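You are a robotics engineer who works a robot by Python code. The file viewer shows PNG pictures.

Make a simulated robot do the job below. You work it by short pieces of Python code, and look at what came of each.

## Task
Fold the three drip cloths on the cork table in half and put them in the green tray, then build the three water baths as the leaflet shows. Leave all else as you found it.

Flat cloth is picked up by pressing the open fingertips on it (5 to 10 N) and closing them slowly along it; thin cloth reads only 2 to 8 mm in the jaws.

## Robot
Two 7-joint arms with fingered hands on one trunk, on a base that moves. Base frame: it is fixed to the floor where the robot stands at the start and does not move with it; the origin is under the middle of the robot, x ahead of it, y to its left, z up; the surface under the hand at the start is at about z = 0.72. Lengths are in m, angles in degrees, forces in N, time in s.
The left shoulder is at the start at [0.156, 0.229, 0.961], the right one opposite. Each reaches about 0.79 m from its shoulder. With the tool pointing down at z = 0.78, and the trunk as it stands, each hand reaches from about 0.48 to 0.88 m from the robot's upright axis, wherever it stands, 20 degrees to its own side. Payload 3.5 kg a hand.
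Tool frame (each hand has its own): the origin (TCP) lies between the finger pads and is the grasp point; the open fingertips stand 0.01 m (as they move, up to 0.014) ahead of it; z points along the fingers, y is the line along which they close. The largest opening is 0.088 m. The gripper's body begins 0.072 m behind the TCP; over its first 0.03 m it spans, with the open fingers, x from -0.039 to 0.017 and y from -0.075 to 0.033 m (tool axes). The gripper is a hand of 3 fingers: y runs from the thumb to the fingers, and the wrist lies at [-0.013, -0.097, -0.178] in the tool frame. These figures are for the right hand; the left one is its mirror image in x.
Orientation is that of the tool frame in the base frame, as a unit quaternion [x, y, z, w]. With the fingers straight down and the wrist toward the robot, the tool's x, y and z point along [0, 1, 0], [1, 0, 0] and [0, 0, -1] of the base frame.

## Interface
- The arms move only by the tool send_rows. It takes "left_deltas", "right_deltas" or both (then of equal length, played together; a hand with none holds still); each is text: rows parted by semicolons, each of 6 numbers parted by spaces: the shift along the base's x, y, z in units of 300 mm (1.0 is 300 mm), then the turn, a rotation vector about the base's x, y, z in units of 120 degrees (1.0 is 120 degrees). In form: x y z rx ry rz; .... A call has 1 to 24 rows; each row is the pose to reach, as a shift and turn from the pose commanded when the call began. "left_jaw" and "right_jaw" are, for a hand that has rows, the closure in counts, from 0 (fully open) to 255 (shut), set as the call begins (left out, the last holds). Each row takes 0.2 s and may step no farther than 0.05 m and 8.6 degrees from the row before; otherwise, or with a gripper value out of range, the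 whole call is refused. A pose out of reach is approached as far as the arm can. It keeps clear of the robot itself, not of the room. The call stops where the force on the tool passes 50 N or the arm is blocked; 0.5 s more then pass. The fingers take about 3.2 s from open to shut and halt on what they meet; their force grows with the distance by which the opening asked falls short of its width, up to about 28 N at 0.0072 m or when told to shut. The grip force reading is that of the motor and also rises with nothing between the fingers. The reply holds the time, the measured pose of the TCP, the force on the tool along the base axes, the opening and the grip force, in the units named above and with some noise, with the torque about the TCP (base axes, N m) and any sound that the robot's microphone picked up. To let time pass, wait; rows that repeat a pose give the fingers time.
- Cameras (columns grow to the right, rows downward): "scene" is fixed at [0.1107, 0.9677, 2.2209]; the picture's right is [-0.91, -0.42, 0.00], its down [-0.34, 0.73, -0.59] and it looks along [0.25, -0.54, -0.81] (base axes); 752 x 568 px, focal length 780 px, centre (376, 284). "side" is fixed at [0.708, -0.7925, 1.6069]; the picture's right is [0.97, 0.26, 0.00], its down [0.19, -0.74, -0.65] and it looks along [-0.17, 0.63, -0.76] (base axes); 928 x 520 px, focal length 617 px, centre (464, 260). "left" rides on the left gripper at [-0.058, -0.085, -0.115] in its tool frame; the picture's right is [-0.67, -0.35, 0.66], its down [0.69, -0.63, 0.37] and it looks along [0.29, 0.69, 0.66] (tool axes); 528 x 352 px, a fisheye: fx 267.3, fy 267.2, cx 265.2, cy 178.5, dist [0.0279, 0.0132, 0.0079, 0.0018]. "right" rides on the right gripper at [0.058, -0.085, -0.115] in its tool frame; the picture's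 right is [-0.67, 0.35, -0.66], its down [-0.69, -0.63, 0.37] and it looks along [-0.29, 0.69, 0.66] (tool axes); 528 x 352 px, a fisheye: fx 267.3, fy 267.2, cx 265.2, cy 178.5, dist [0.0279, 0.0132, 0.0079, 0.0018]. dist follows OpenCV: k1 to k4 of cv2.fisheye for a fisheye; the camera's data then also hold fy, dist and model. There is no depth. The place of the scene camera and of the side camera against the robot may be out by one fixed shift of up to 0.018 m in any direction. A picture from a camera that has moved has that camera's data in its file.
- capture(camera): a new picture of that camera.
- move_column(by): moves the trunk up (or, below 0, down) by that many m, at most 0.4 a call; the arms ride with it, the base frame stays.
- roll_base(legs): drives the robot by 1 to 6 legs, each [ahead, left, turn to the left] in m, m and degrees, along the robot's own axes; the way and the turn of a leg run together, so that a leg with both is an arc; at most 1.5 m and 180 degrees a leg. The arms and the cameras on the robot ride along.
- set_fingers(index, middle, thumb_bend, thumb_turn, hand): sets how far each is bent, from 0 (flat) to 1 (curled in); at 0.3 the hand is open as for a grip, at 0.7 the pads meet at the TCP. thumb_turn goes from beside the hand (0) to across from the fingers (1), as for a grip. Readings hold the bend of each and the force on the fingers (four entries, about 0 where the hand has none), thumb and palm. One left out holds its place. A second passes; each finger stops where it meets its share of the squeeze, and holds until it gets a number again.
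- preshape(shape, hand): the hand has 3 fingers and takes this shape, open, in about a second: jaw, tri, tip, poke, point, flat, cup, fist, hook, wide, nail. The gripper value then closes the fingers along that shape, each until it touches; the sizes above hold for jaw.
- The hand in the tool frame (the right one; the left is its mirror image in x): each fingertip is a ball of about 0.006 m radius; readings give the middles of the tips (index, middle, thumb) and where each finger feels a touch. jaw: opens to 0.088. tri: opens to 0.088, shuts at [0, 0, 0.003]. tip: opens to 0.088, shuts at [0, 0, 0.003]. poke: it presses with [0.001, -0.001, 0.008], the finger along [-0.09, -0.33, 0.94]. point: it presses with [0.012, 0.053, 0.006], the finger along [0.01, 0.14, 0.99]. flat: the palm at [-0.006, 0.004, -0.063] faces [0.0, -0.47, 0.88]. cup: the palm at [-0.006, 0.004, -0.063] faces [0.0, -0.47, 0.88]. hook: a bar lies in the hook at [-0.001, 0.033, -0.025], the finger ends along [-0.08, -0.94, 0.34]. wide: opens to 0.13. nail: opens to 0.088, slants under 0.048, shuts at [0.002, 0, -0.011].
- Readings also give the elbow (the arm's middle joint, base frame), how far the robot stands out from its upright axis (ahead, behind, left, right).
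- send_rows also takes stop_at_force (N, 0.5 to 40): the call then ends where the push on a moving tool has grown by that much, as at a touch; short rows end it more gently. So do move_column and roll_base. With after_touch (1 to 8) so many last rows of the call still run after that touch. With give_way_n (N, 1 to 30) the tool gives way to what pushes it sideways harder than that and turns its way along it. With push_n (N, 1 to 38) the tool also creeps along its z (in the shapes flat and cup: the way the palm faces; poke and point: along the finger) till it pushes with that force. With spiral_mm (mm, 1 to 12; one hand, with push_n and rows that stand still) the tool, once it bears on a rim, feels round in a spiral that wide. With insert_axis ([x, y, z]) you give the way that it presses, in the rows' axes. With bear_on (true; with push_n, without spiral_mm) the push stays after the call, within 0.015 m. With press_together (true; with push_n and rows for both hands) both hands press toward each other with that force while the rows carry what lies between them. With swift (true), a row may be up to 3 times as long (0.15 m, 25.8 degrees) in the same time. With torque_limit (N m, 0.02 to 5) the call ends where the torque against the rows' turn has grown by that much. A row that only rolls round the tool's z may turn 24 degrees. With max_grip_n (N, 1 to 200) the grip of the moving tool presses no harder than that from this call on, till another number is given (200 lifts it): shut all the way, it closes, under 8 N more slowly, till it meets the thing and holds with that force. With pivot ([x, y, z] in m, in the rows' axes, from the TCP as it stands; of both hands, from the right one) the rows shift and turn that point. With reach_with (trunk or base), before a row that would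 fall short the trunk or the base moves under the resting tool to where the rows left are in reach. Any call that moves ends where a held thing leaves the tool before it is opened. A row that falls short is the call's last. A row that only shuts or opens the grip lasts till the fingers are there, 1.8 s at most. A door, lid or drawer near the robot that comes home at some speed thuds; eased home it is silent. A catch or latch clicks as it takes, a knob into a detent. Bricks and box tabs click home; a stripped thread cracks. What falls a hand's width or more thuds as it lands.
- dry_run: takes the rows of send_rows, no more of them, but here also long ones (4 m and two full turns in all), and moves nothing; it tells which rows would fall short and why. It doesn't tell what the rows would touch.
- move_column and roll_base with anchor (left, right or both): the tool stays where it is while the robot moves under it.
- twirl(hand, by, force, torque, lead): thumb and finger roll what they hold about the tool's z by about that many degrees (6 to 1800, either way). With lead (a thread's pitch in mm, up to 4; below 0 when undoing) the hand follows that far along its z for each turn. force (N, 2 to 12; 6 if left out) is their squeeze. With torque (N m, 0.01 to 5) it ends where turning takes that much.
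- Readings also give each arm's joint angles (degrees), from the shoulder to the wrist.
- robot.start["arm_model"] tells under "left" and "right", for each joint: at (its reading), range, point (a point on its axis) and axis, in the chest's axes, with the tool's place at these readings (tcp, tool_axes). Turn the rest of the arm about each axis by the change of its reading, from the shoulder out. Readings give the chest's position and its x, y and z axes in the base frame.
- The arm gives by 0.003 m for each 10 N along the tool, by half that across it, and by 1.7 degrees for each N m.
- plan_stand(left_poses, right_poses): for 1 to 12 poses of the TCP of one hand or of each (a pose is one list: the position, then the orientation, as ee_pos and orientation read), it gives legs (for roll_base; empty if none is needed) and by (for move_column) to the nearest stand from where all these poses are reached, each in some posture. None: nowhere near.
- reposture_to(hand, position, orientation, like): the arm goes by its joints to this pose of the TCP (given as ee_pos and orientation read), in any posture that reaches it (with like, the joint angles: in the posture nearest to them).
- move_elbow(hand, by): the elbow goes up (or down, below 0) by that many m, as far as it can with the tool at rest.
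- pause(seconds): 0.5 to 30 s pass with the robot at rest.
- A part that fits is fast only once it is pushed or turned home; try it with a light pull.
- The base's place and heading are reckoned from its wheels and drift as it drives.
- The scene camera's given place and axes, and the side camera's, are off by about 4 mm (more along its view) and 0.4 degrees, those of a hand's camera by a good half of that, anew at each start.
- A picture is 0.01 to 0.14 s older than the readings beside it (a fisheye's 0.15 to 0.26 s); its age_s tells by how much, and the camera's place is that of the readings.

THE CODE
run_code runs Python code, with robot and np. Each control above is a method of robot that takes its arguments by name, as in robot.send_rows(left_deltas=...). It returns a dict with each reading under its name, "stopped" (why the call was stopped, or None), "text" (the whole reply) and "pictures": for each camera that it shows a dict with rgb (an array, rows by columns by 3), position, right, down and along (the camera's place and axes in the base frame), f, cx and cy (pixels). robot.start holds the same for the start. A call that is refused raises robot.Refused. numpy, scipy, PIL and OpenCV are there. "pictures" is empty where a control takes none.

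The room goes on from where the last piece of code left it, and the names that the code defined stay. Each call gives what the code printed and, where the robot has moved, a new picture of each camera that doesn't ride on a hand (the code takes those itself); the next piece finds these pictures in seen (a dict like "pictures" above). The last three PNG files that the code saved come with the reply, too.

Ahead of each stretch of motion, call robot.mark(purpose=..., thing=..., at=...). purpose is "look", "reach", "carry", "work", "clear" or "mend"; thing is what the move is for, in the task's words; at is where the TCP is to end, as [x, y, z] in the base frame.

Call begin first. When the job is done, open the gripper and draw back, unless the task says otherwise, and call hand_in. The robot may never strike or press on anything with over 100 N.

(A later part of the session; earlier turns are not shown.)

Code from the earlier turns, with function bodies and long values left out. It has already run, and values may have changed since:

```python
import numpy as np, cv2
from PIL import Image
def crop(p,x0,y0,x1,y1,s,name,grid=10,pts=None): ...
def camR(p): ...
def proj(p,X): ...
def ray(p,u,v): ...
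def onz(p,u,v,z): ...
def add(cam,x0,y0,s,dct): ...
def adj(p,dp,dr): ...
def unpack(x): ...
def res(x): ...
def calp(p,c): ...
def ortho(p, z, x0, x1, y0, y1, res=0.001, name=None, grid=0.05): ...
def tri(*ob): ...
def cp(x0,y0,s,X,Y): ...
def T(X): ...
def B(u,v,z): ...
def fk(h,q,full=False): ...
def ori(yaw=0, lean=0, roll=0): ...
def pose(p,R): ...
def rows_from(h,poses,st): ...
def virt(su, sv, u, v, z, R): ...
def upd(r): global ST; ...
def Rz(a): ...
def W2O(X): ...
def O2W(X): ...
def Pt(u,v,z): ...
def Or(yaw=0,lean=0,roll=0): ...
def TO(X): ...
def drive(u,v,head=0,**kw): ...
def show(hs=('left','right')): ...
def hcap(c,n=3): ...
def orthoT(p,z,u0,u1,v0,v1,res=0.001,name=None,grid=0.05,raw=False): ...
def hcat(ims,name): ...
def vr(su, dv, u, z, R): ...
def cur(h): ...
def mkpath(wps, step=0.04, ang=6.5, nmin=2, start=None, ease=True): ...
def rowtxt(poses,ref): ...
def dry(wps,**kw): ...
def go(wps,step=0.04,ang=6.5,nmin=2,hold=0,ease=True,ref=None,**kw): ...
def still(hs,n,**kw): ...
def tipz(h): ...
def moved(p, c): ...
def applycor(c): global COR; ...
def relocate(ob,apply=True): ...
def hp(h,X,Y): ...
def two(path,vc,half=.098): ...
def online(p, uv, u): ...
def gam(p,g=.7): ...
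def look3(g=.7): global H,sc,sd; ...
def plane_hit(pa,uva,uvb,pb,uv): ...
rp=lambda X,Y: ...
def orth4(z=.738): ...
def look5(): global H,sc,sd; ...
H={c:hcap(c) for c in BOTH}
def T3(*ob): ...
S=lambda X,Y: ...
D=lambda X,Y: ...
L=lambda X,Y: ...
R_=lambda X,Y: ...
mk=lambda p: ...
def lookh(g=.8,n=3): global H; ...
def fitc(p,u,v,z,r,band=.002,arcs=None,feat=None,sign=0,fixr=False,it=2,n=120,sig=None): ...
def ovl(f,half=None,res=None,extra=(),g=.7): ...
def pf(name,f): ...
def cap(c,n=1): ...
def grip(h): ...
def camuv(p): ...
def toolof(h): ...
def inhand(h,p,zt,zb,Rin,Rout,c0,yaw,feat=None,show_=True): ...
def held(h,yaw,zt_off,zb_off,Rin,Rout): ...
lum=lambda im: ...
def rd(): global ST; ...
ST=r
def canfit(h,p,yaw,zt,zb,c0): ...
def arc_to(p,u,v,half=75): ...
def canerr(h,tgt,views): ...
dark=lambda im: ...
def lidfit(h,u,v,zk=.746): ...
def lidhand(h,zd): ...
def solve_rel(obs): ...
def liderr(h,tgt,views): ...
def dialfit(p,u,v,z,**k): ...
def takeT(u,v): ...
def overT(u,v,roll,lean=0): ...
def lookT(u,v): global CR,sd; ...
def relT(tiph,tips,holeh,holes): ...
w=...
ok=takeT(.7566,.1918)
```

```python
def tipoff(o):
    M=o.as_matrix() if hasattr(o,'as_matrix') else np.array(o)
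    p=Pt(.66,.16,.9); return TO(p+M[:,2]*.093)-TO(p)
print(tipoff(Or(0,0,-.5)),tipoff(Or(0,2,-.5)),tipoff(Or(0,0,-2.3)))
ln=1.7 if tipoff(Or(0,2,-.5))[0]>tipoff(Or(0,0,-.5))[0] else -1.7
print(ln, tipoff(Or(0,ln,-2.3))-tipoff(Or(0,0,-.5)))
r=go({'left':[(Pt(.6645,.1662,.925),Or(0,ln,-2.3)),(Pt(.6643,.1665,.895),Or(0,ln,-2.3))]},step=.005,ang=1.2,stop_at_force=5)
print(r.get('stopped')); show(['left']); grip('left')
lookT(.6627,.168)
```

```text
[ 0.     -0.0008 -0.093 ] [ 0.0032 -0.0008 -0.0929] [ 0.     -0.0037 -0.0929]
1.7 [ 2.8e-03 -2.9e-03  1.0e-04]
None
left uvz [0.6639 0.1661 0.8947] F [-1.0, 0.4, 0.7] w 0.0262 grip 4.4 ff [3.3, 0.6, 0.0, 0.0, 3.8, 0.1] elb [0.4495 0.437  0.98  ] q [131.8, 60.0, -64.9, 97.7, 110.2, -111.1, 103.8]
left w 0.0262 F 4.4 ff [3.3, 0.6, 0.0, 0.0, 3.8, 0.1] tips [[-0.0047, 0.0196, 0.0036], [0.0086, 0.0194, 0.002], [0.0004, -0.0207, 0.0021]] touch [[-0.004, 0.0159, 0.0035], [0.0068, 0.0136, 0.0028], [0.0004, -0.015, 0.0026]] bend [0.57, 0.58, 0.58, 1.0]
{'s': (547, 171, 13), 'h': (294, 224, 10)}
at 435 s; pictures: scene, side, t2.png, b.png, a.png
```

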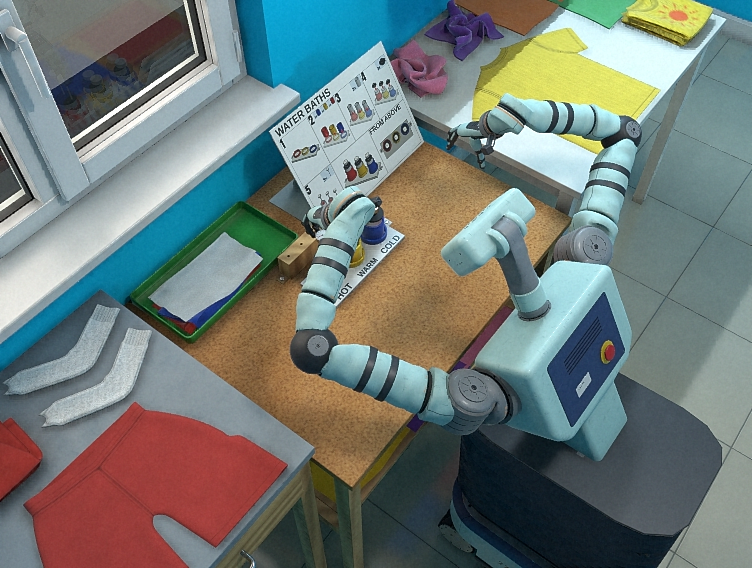

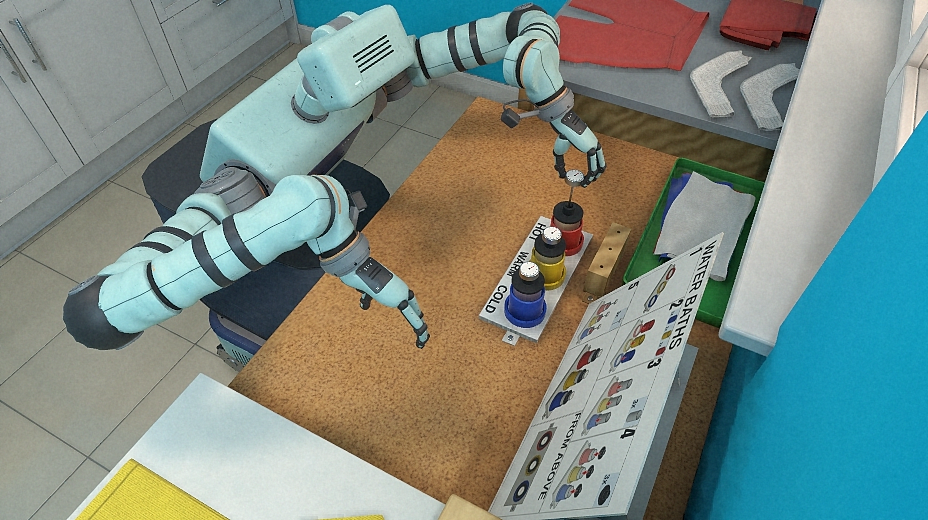

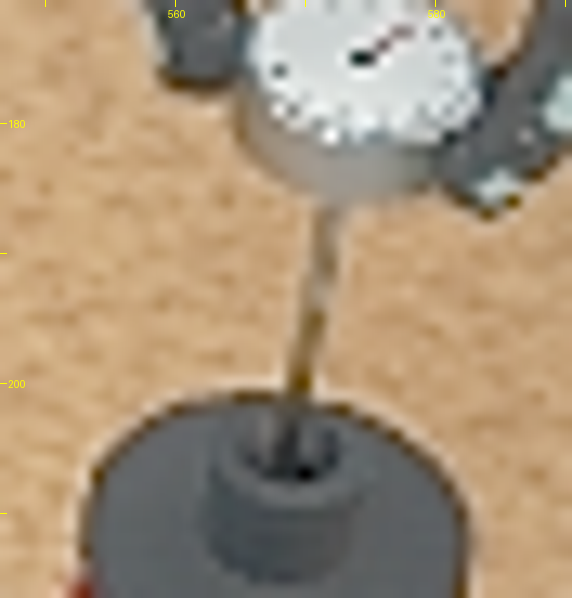

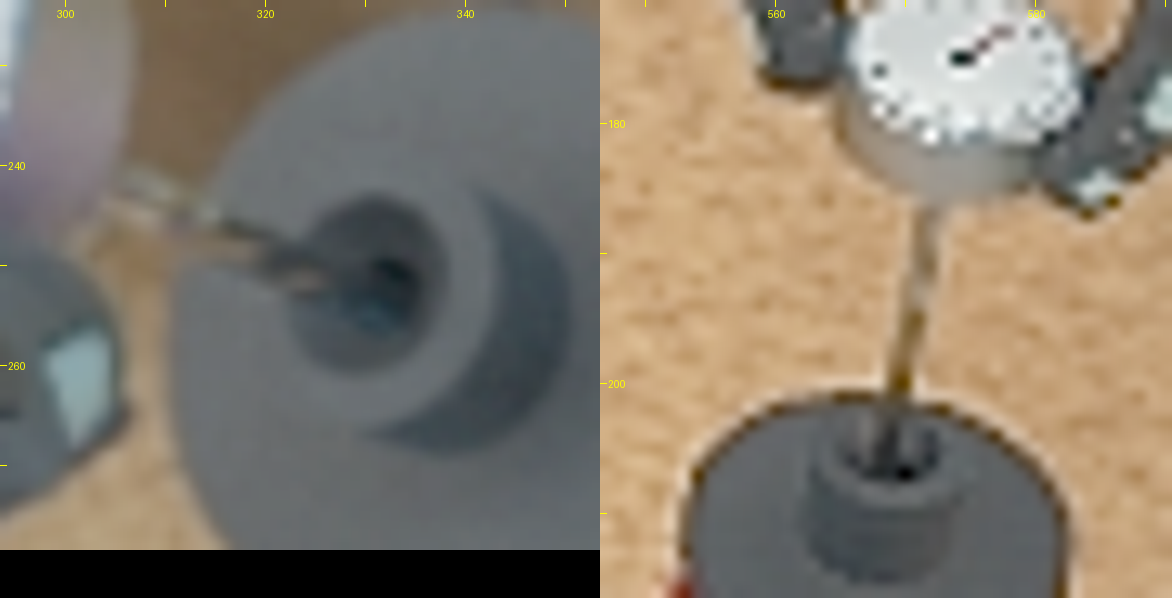

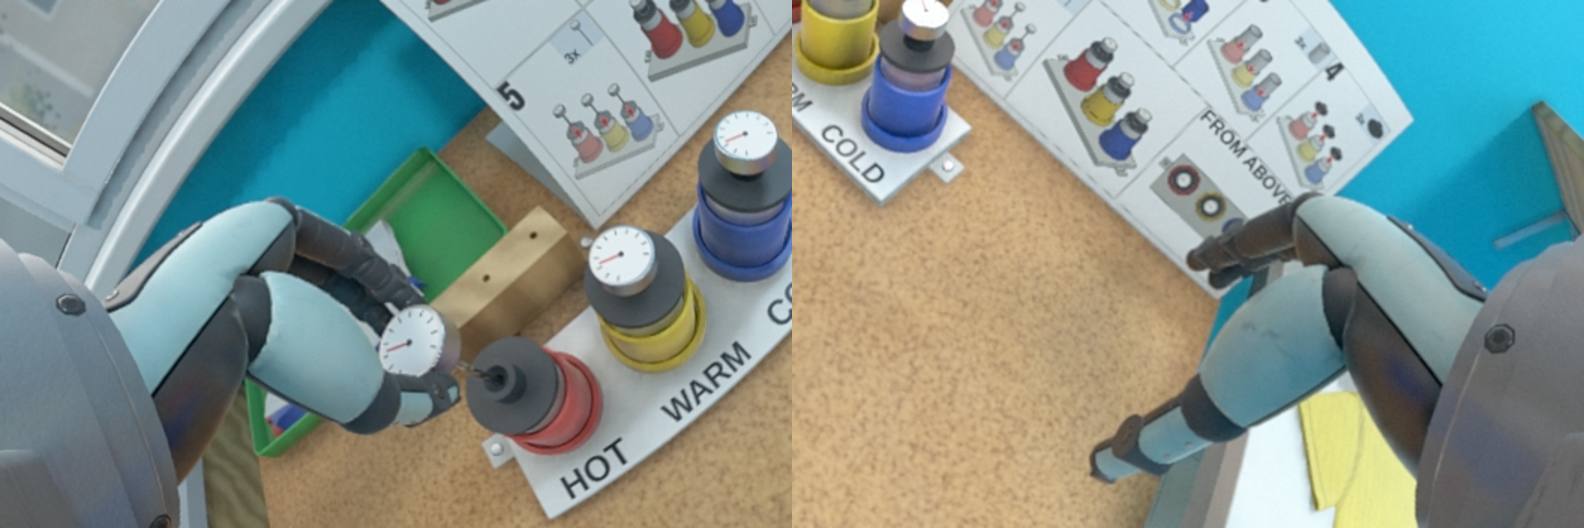

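```python
r=go({'left':[(Pt(.664,.1663,.835),Or(0,1.7,-2.3))]},step=.005,stop_at_force=5)
print(r.get('stopped')); show(['left']); grip('left')
t=toolof('left')
if t[2]<.838:
    robot.mark(purpose='clear',thing='thermometer',at=[float(x) for x in Pt(.55,.35,.90)])
    r=still(['left'],3,left_jaw=115); show(['left'])
    if ST['left_width']>.04:
        go({'left':[(Pt(.664,.1663,.875),Or(0,1,-1))]},step=.015); show(['left'])
lookh(.8,n=5)
```

```text
None
left uvz [0.6636 0.1666 0.8357] F [0.0, 0.0, 1.9] w 0.0262 grip 5.5 ff [3.5, 1.2, 0.1, 0.0, 4.3, 0.1] elb [0.4535 0.4479 0.95  ] q [124.9, 60.9, -66.0, 103.8, 102.3, -105.9, 105.8]
left w 0.0262 F 5.5 ff [3.5, 1.2, 0.1, 0.0, 4.3, 0.1] tips [[-0.0049, 0.0194, 0.004], [0.0102, 0.0187, 0.0032], [0.0004, -0.0207, 0.0021]] touch [[-0.0041, 0.0159, 0.0044], [0.0081, 0.0148, 0.0026], [0.0006, -0.0149, 0.0028]] bend [0.57, 0.59, 0.58, 1.0]
left uvz [0.6638 0.1666 0.8352] F [-0.6, -0.2, 0.1] w 0.0476 grip 0.0 ff [0.0, 0.0, 0.0, 0.1, 0.0, 0.0] elb [0.4535 0.4479 0.95  ] q [124.8, 60.9, -66.0, 103.8, 102.3, -105.9, 105.8]
left uvz [0.6641 0.1661 0.8753] F [-1.1, 0.2, -0.8] w 0.0476 grip 0.1 ff [0.0, 0.1, 0.0, 0.1, 0.0, 0.0] elb [0.4516 0.4364 0.973 ] q [130.5, 59.6, -66.3, 98.9, 108.7, -110.8, 104.4]
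at 444 s; pictures: scene, side, a.png
```

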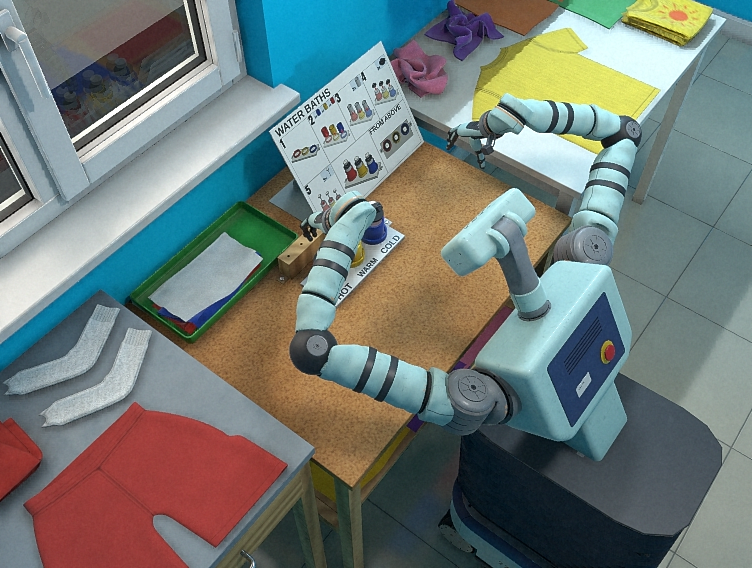

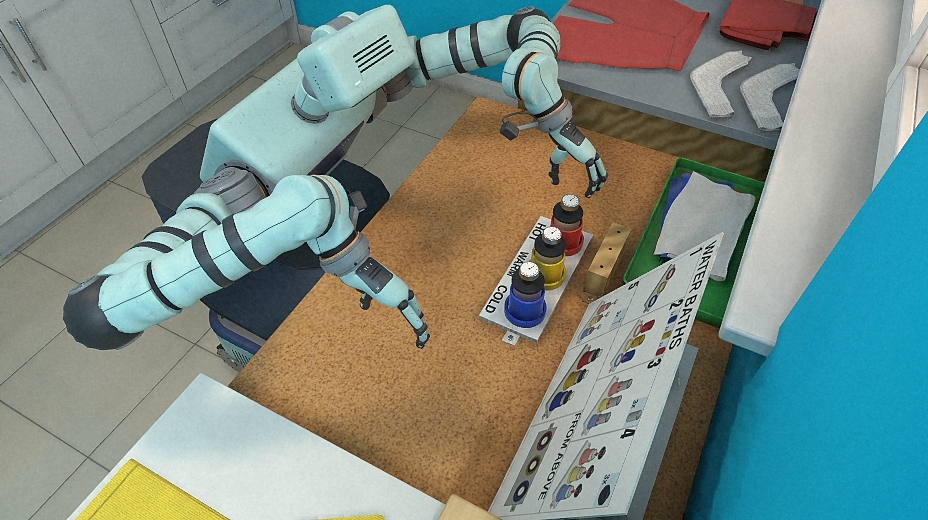

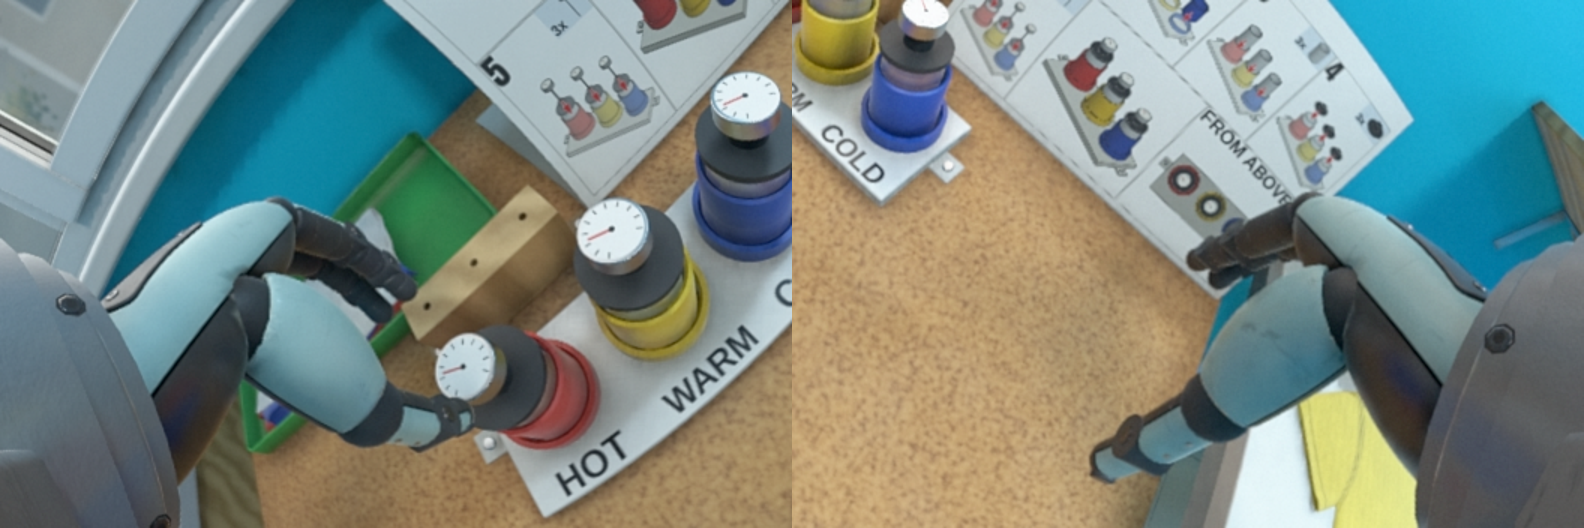

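```python
sd=hcap('side',10)
def hub(p,u,v,z,rad):
    x,y=proj(p,B(u,v,z))[0]; im=p['rgb'].astype(float); X,Y=int(round(x)),int(round(y))
    sub=im[Y-rad:Y+rad+1,X-rad:X+rad+1,0]; j,i=np.unravel_index(sub.argmin(),sub.shape)
    s2=im[Y-rad+j-1:Y-rad+j+2,X-rad+i-1:X-rad+i+2,0]; w=np.clip(s2.max()-s2,0,None)**2
    gy,gx=np.mgrid[-1:2,-1:2]
    return X-rad+i+(w*gx).sum()/w.sum(), Y-rad+j+(w*gy).sum()/w.sum()
for n,(u,v) in dict(red=(.6632,.1675),yellow=(.6642,.079),blue=(.6625,-.0108)).items():
    a=hub(H['left'],u,v,.838,6); b=hub(sd,u,v,.836,3)
    print(n,T(T3((H['left'],*a),(sd,*b))))
crop(gam(sd,.7),490,185,640,345,6,'b.png')
```

```text
[0.6634 0.1686 0.838 ] [np.float64(0.3), np.float64(0.3)]
red [0.6634 0.1686 0.838 ]
[0.6646 0.0801 0.8379] [np.float64(0.1), np.float64(0.1)]
yellow [0.6646 0.0801 0.8379]
[ 0.6618 -0.0092  0.8376] [np.float64(0.0), np.float64(0.0)]
blue [ 0.6618 -0.0092  0.8376]
at 447 s; pictures: b.png
```

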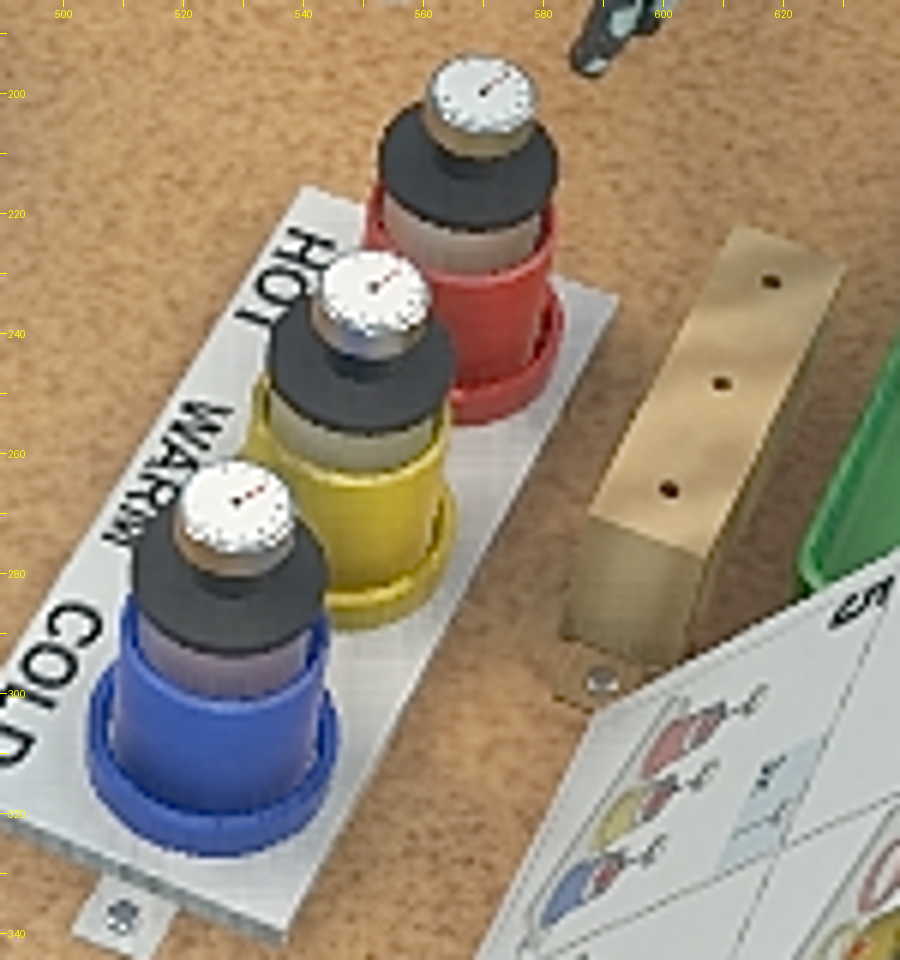

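```python
robot.mark(purpose='clear',thing='water baths',at=[float(x) for x in Pt(.55,.37,.90)])
w={'left':[(Pt(.65,.195,.895),Or(0,0)),(Pt(.55,.37,.90),Or(0,0))]}
if dry(w): go(w,step=.035,left_jaw=0,max_grip_n=200)
show()
lookh(.8,n=5)
sc=hcap('scene',8); sd=hcap('side',8)
hcat([crop(gam(sc,.8),120,190,310,350,4,'t1.png'),crop(gam(sd,.8),615,145,775,335,4,'t2.png')],'b.png')
crop(gam(sc,.8),255,30,440,320,4,'c.png'); Image.open('a.png').save('a.png')
```

```text
dry 7 rows: every row is in reach
left uvz [0.5504 0.3703 0.8999] F [0.2, -0.2, -0.2] w 0.0851 grip 0.0 ff [0.0, 0.1, 0.1, 0.0, 0.0, 0.1] elb [0.2796 0.5881 0.973 ] q [124.2, 104.1, -56.4, 122.5, 125.7, -105.0, 84.7]
right uvz [ 0.55   -0.2283  0.9006] F [0.7, -1.0, 0.4] w 0.0815 grip 0.0 ff [0.1, 0.0, 0.0, 0.0, 0.1, 0.1] elb [ 0.2587 -0.4244  0.983 ] q [147.9, 105.1, -83.2, 121.2, -121.2, 102.7, -159.5]
at 453 s; pictures: scene, side, b.png, c.png, a.png
```

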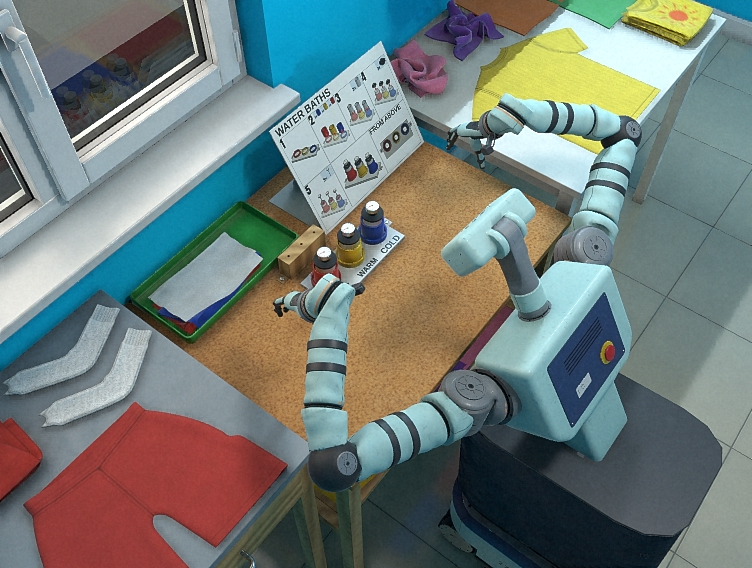

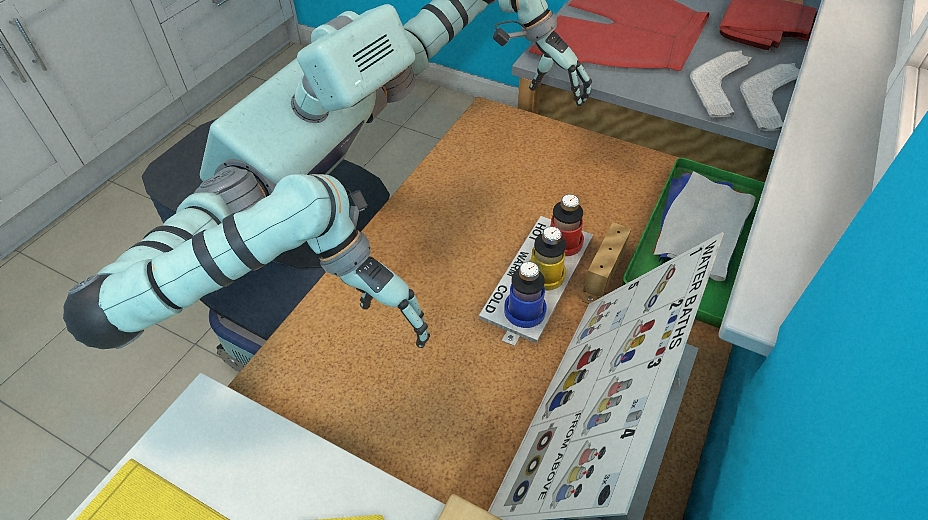

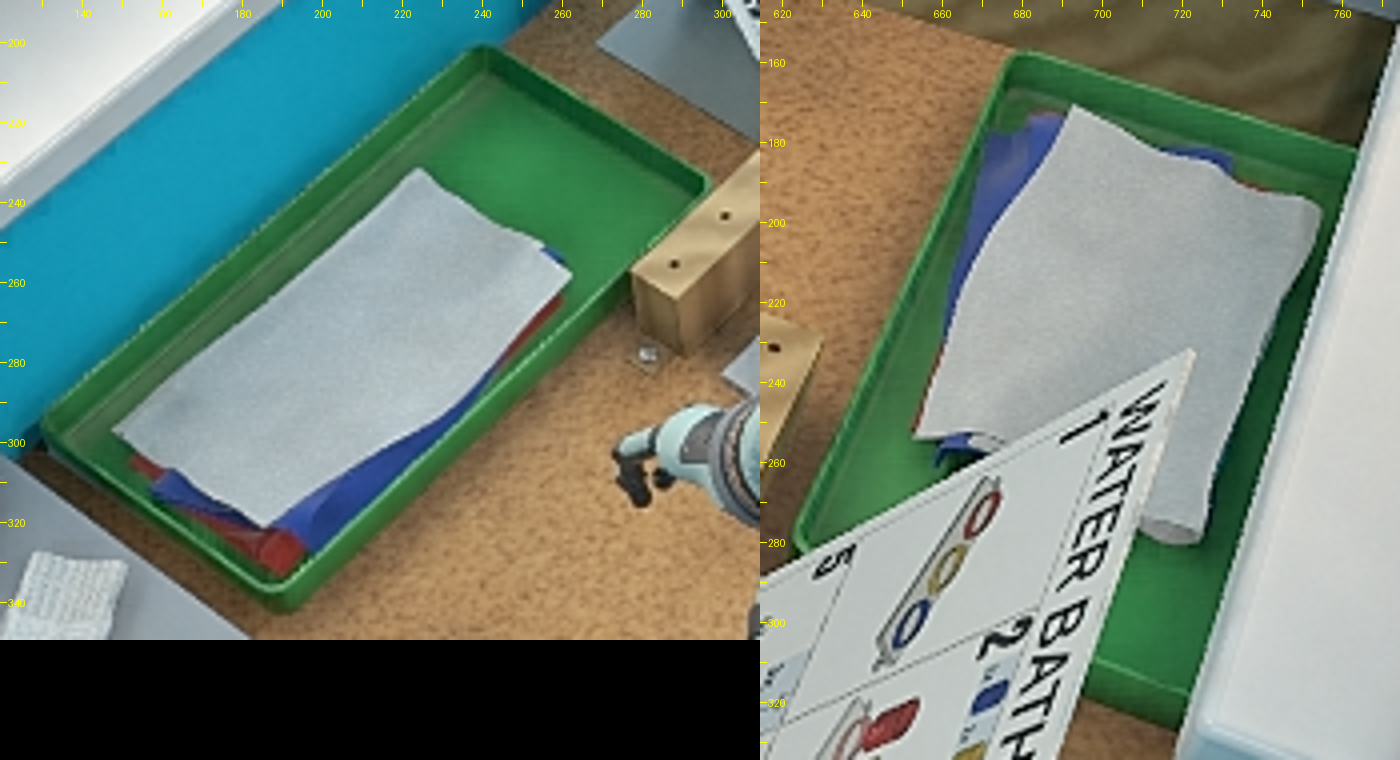

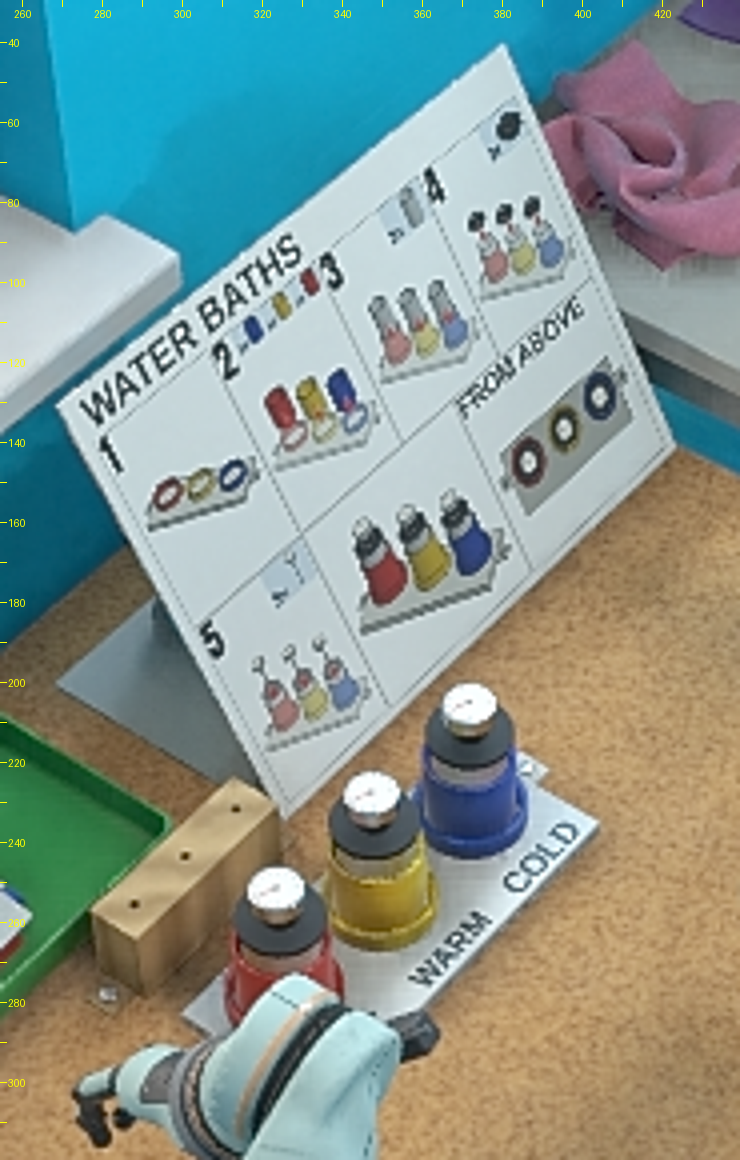

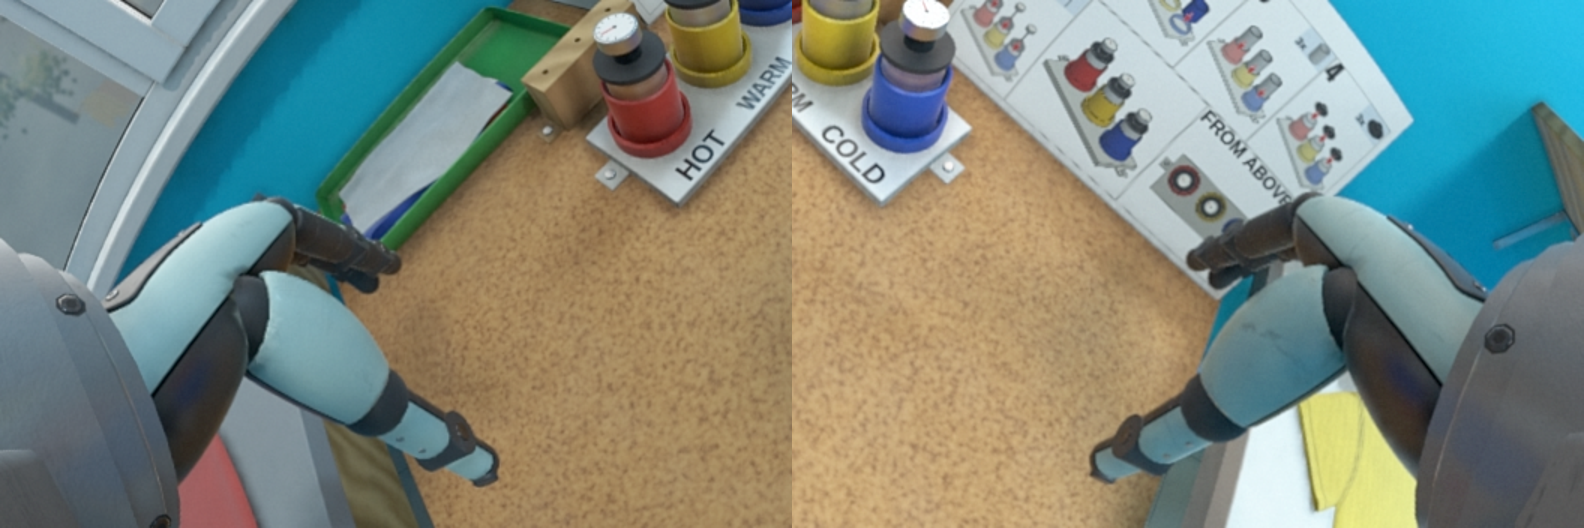

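```python
s0=robot.start['pictures']
hcat([Image.fromarray(s0['scene']['rgb']),Image.fromarray(sc['rgb'])],'a.png')
hcat([Image.fromarray(s0['side']['rgb']),Image.fromarray(sd['rgb'])],'b.png')
```

```text
at 453 s; pictures: a.png, b.png
```

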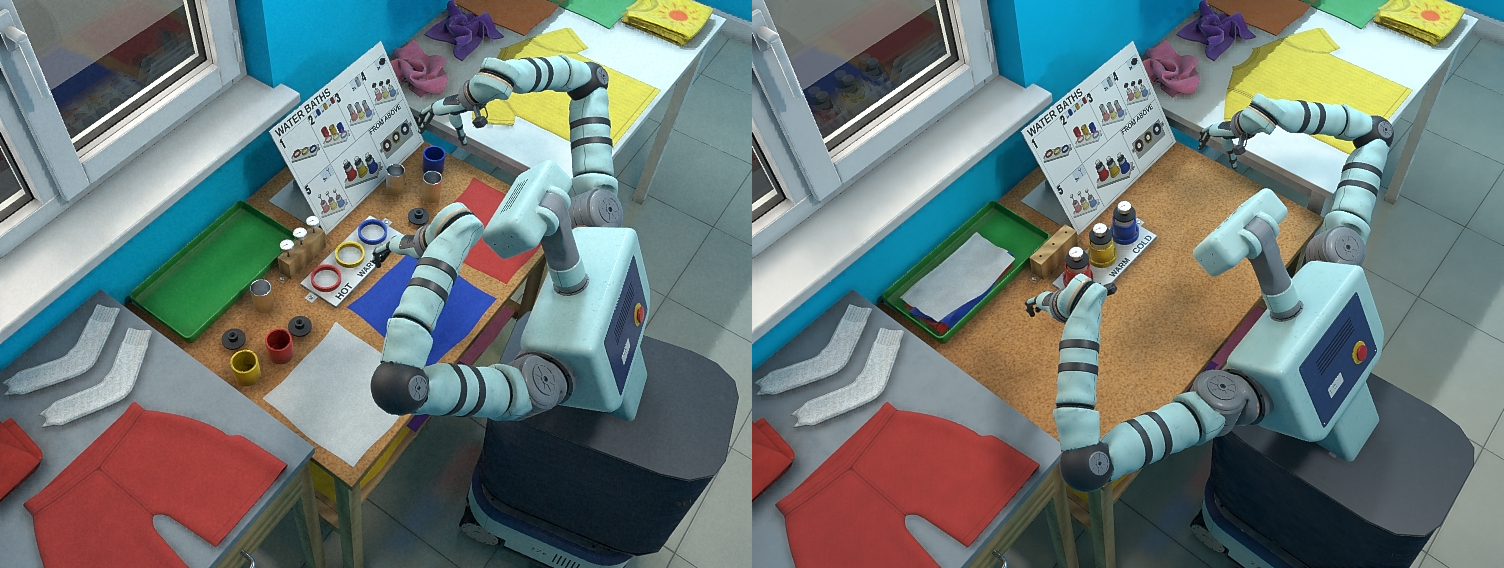

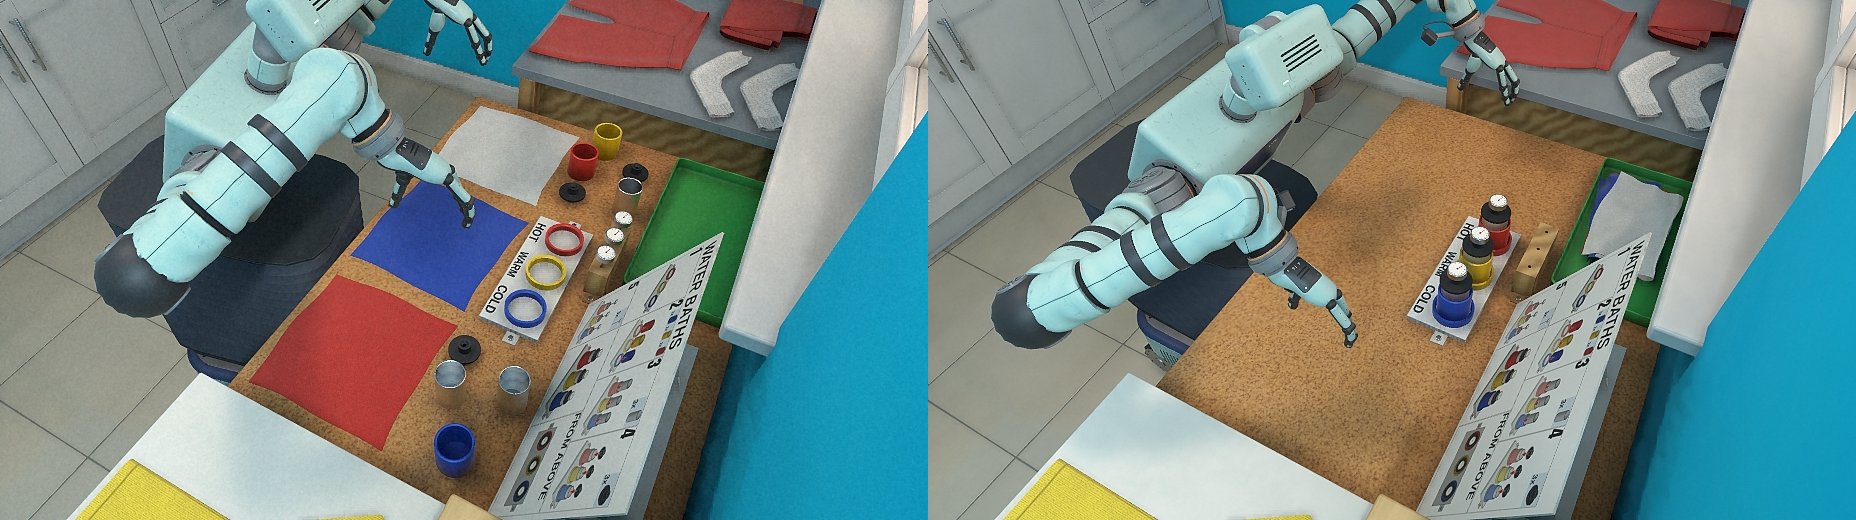

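Request:
hand_in()

```text
Handed in.
```

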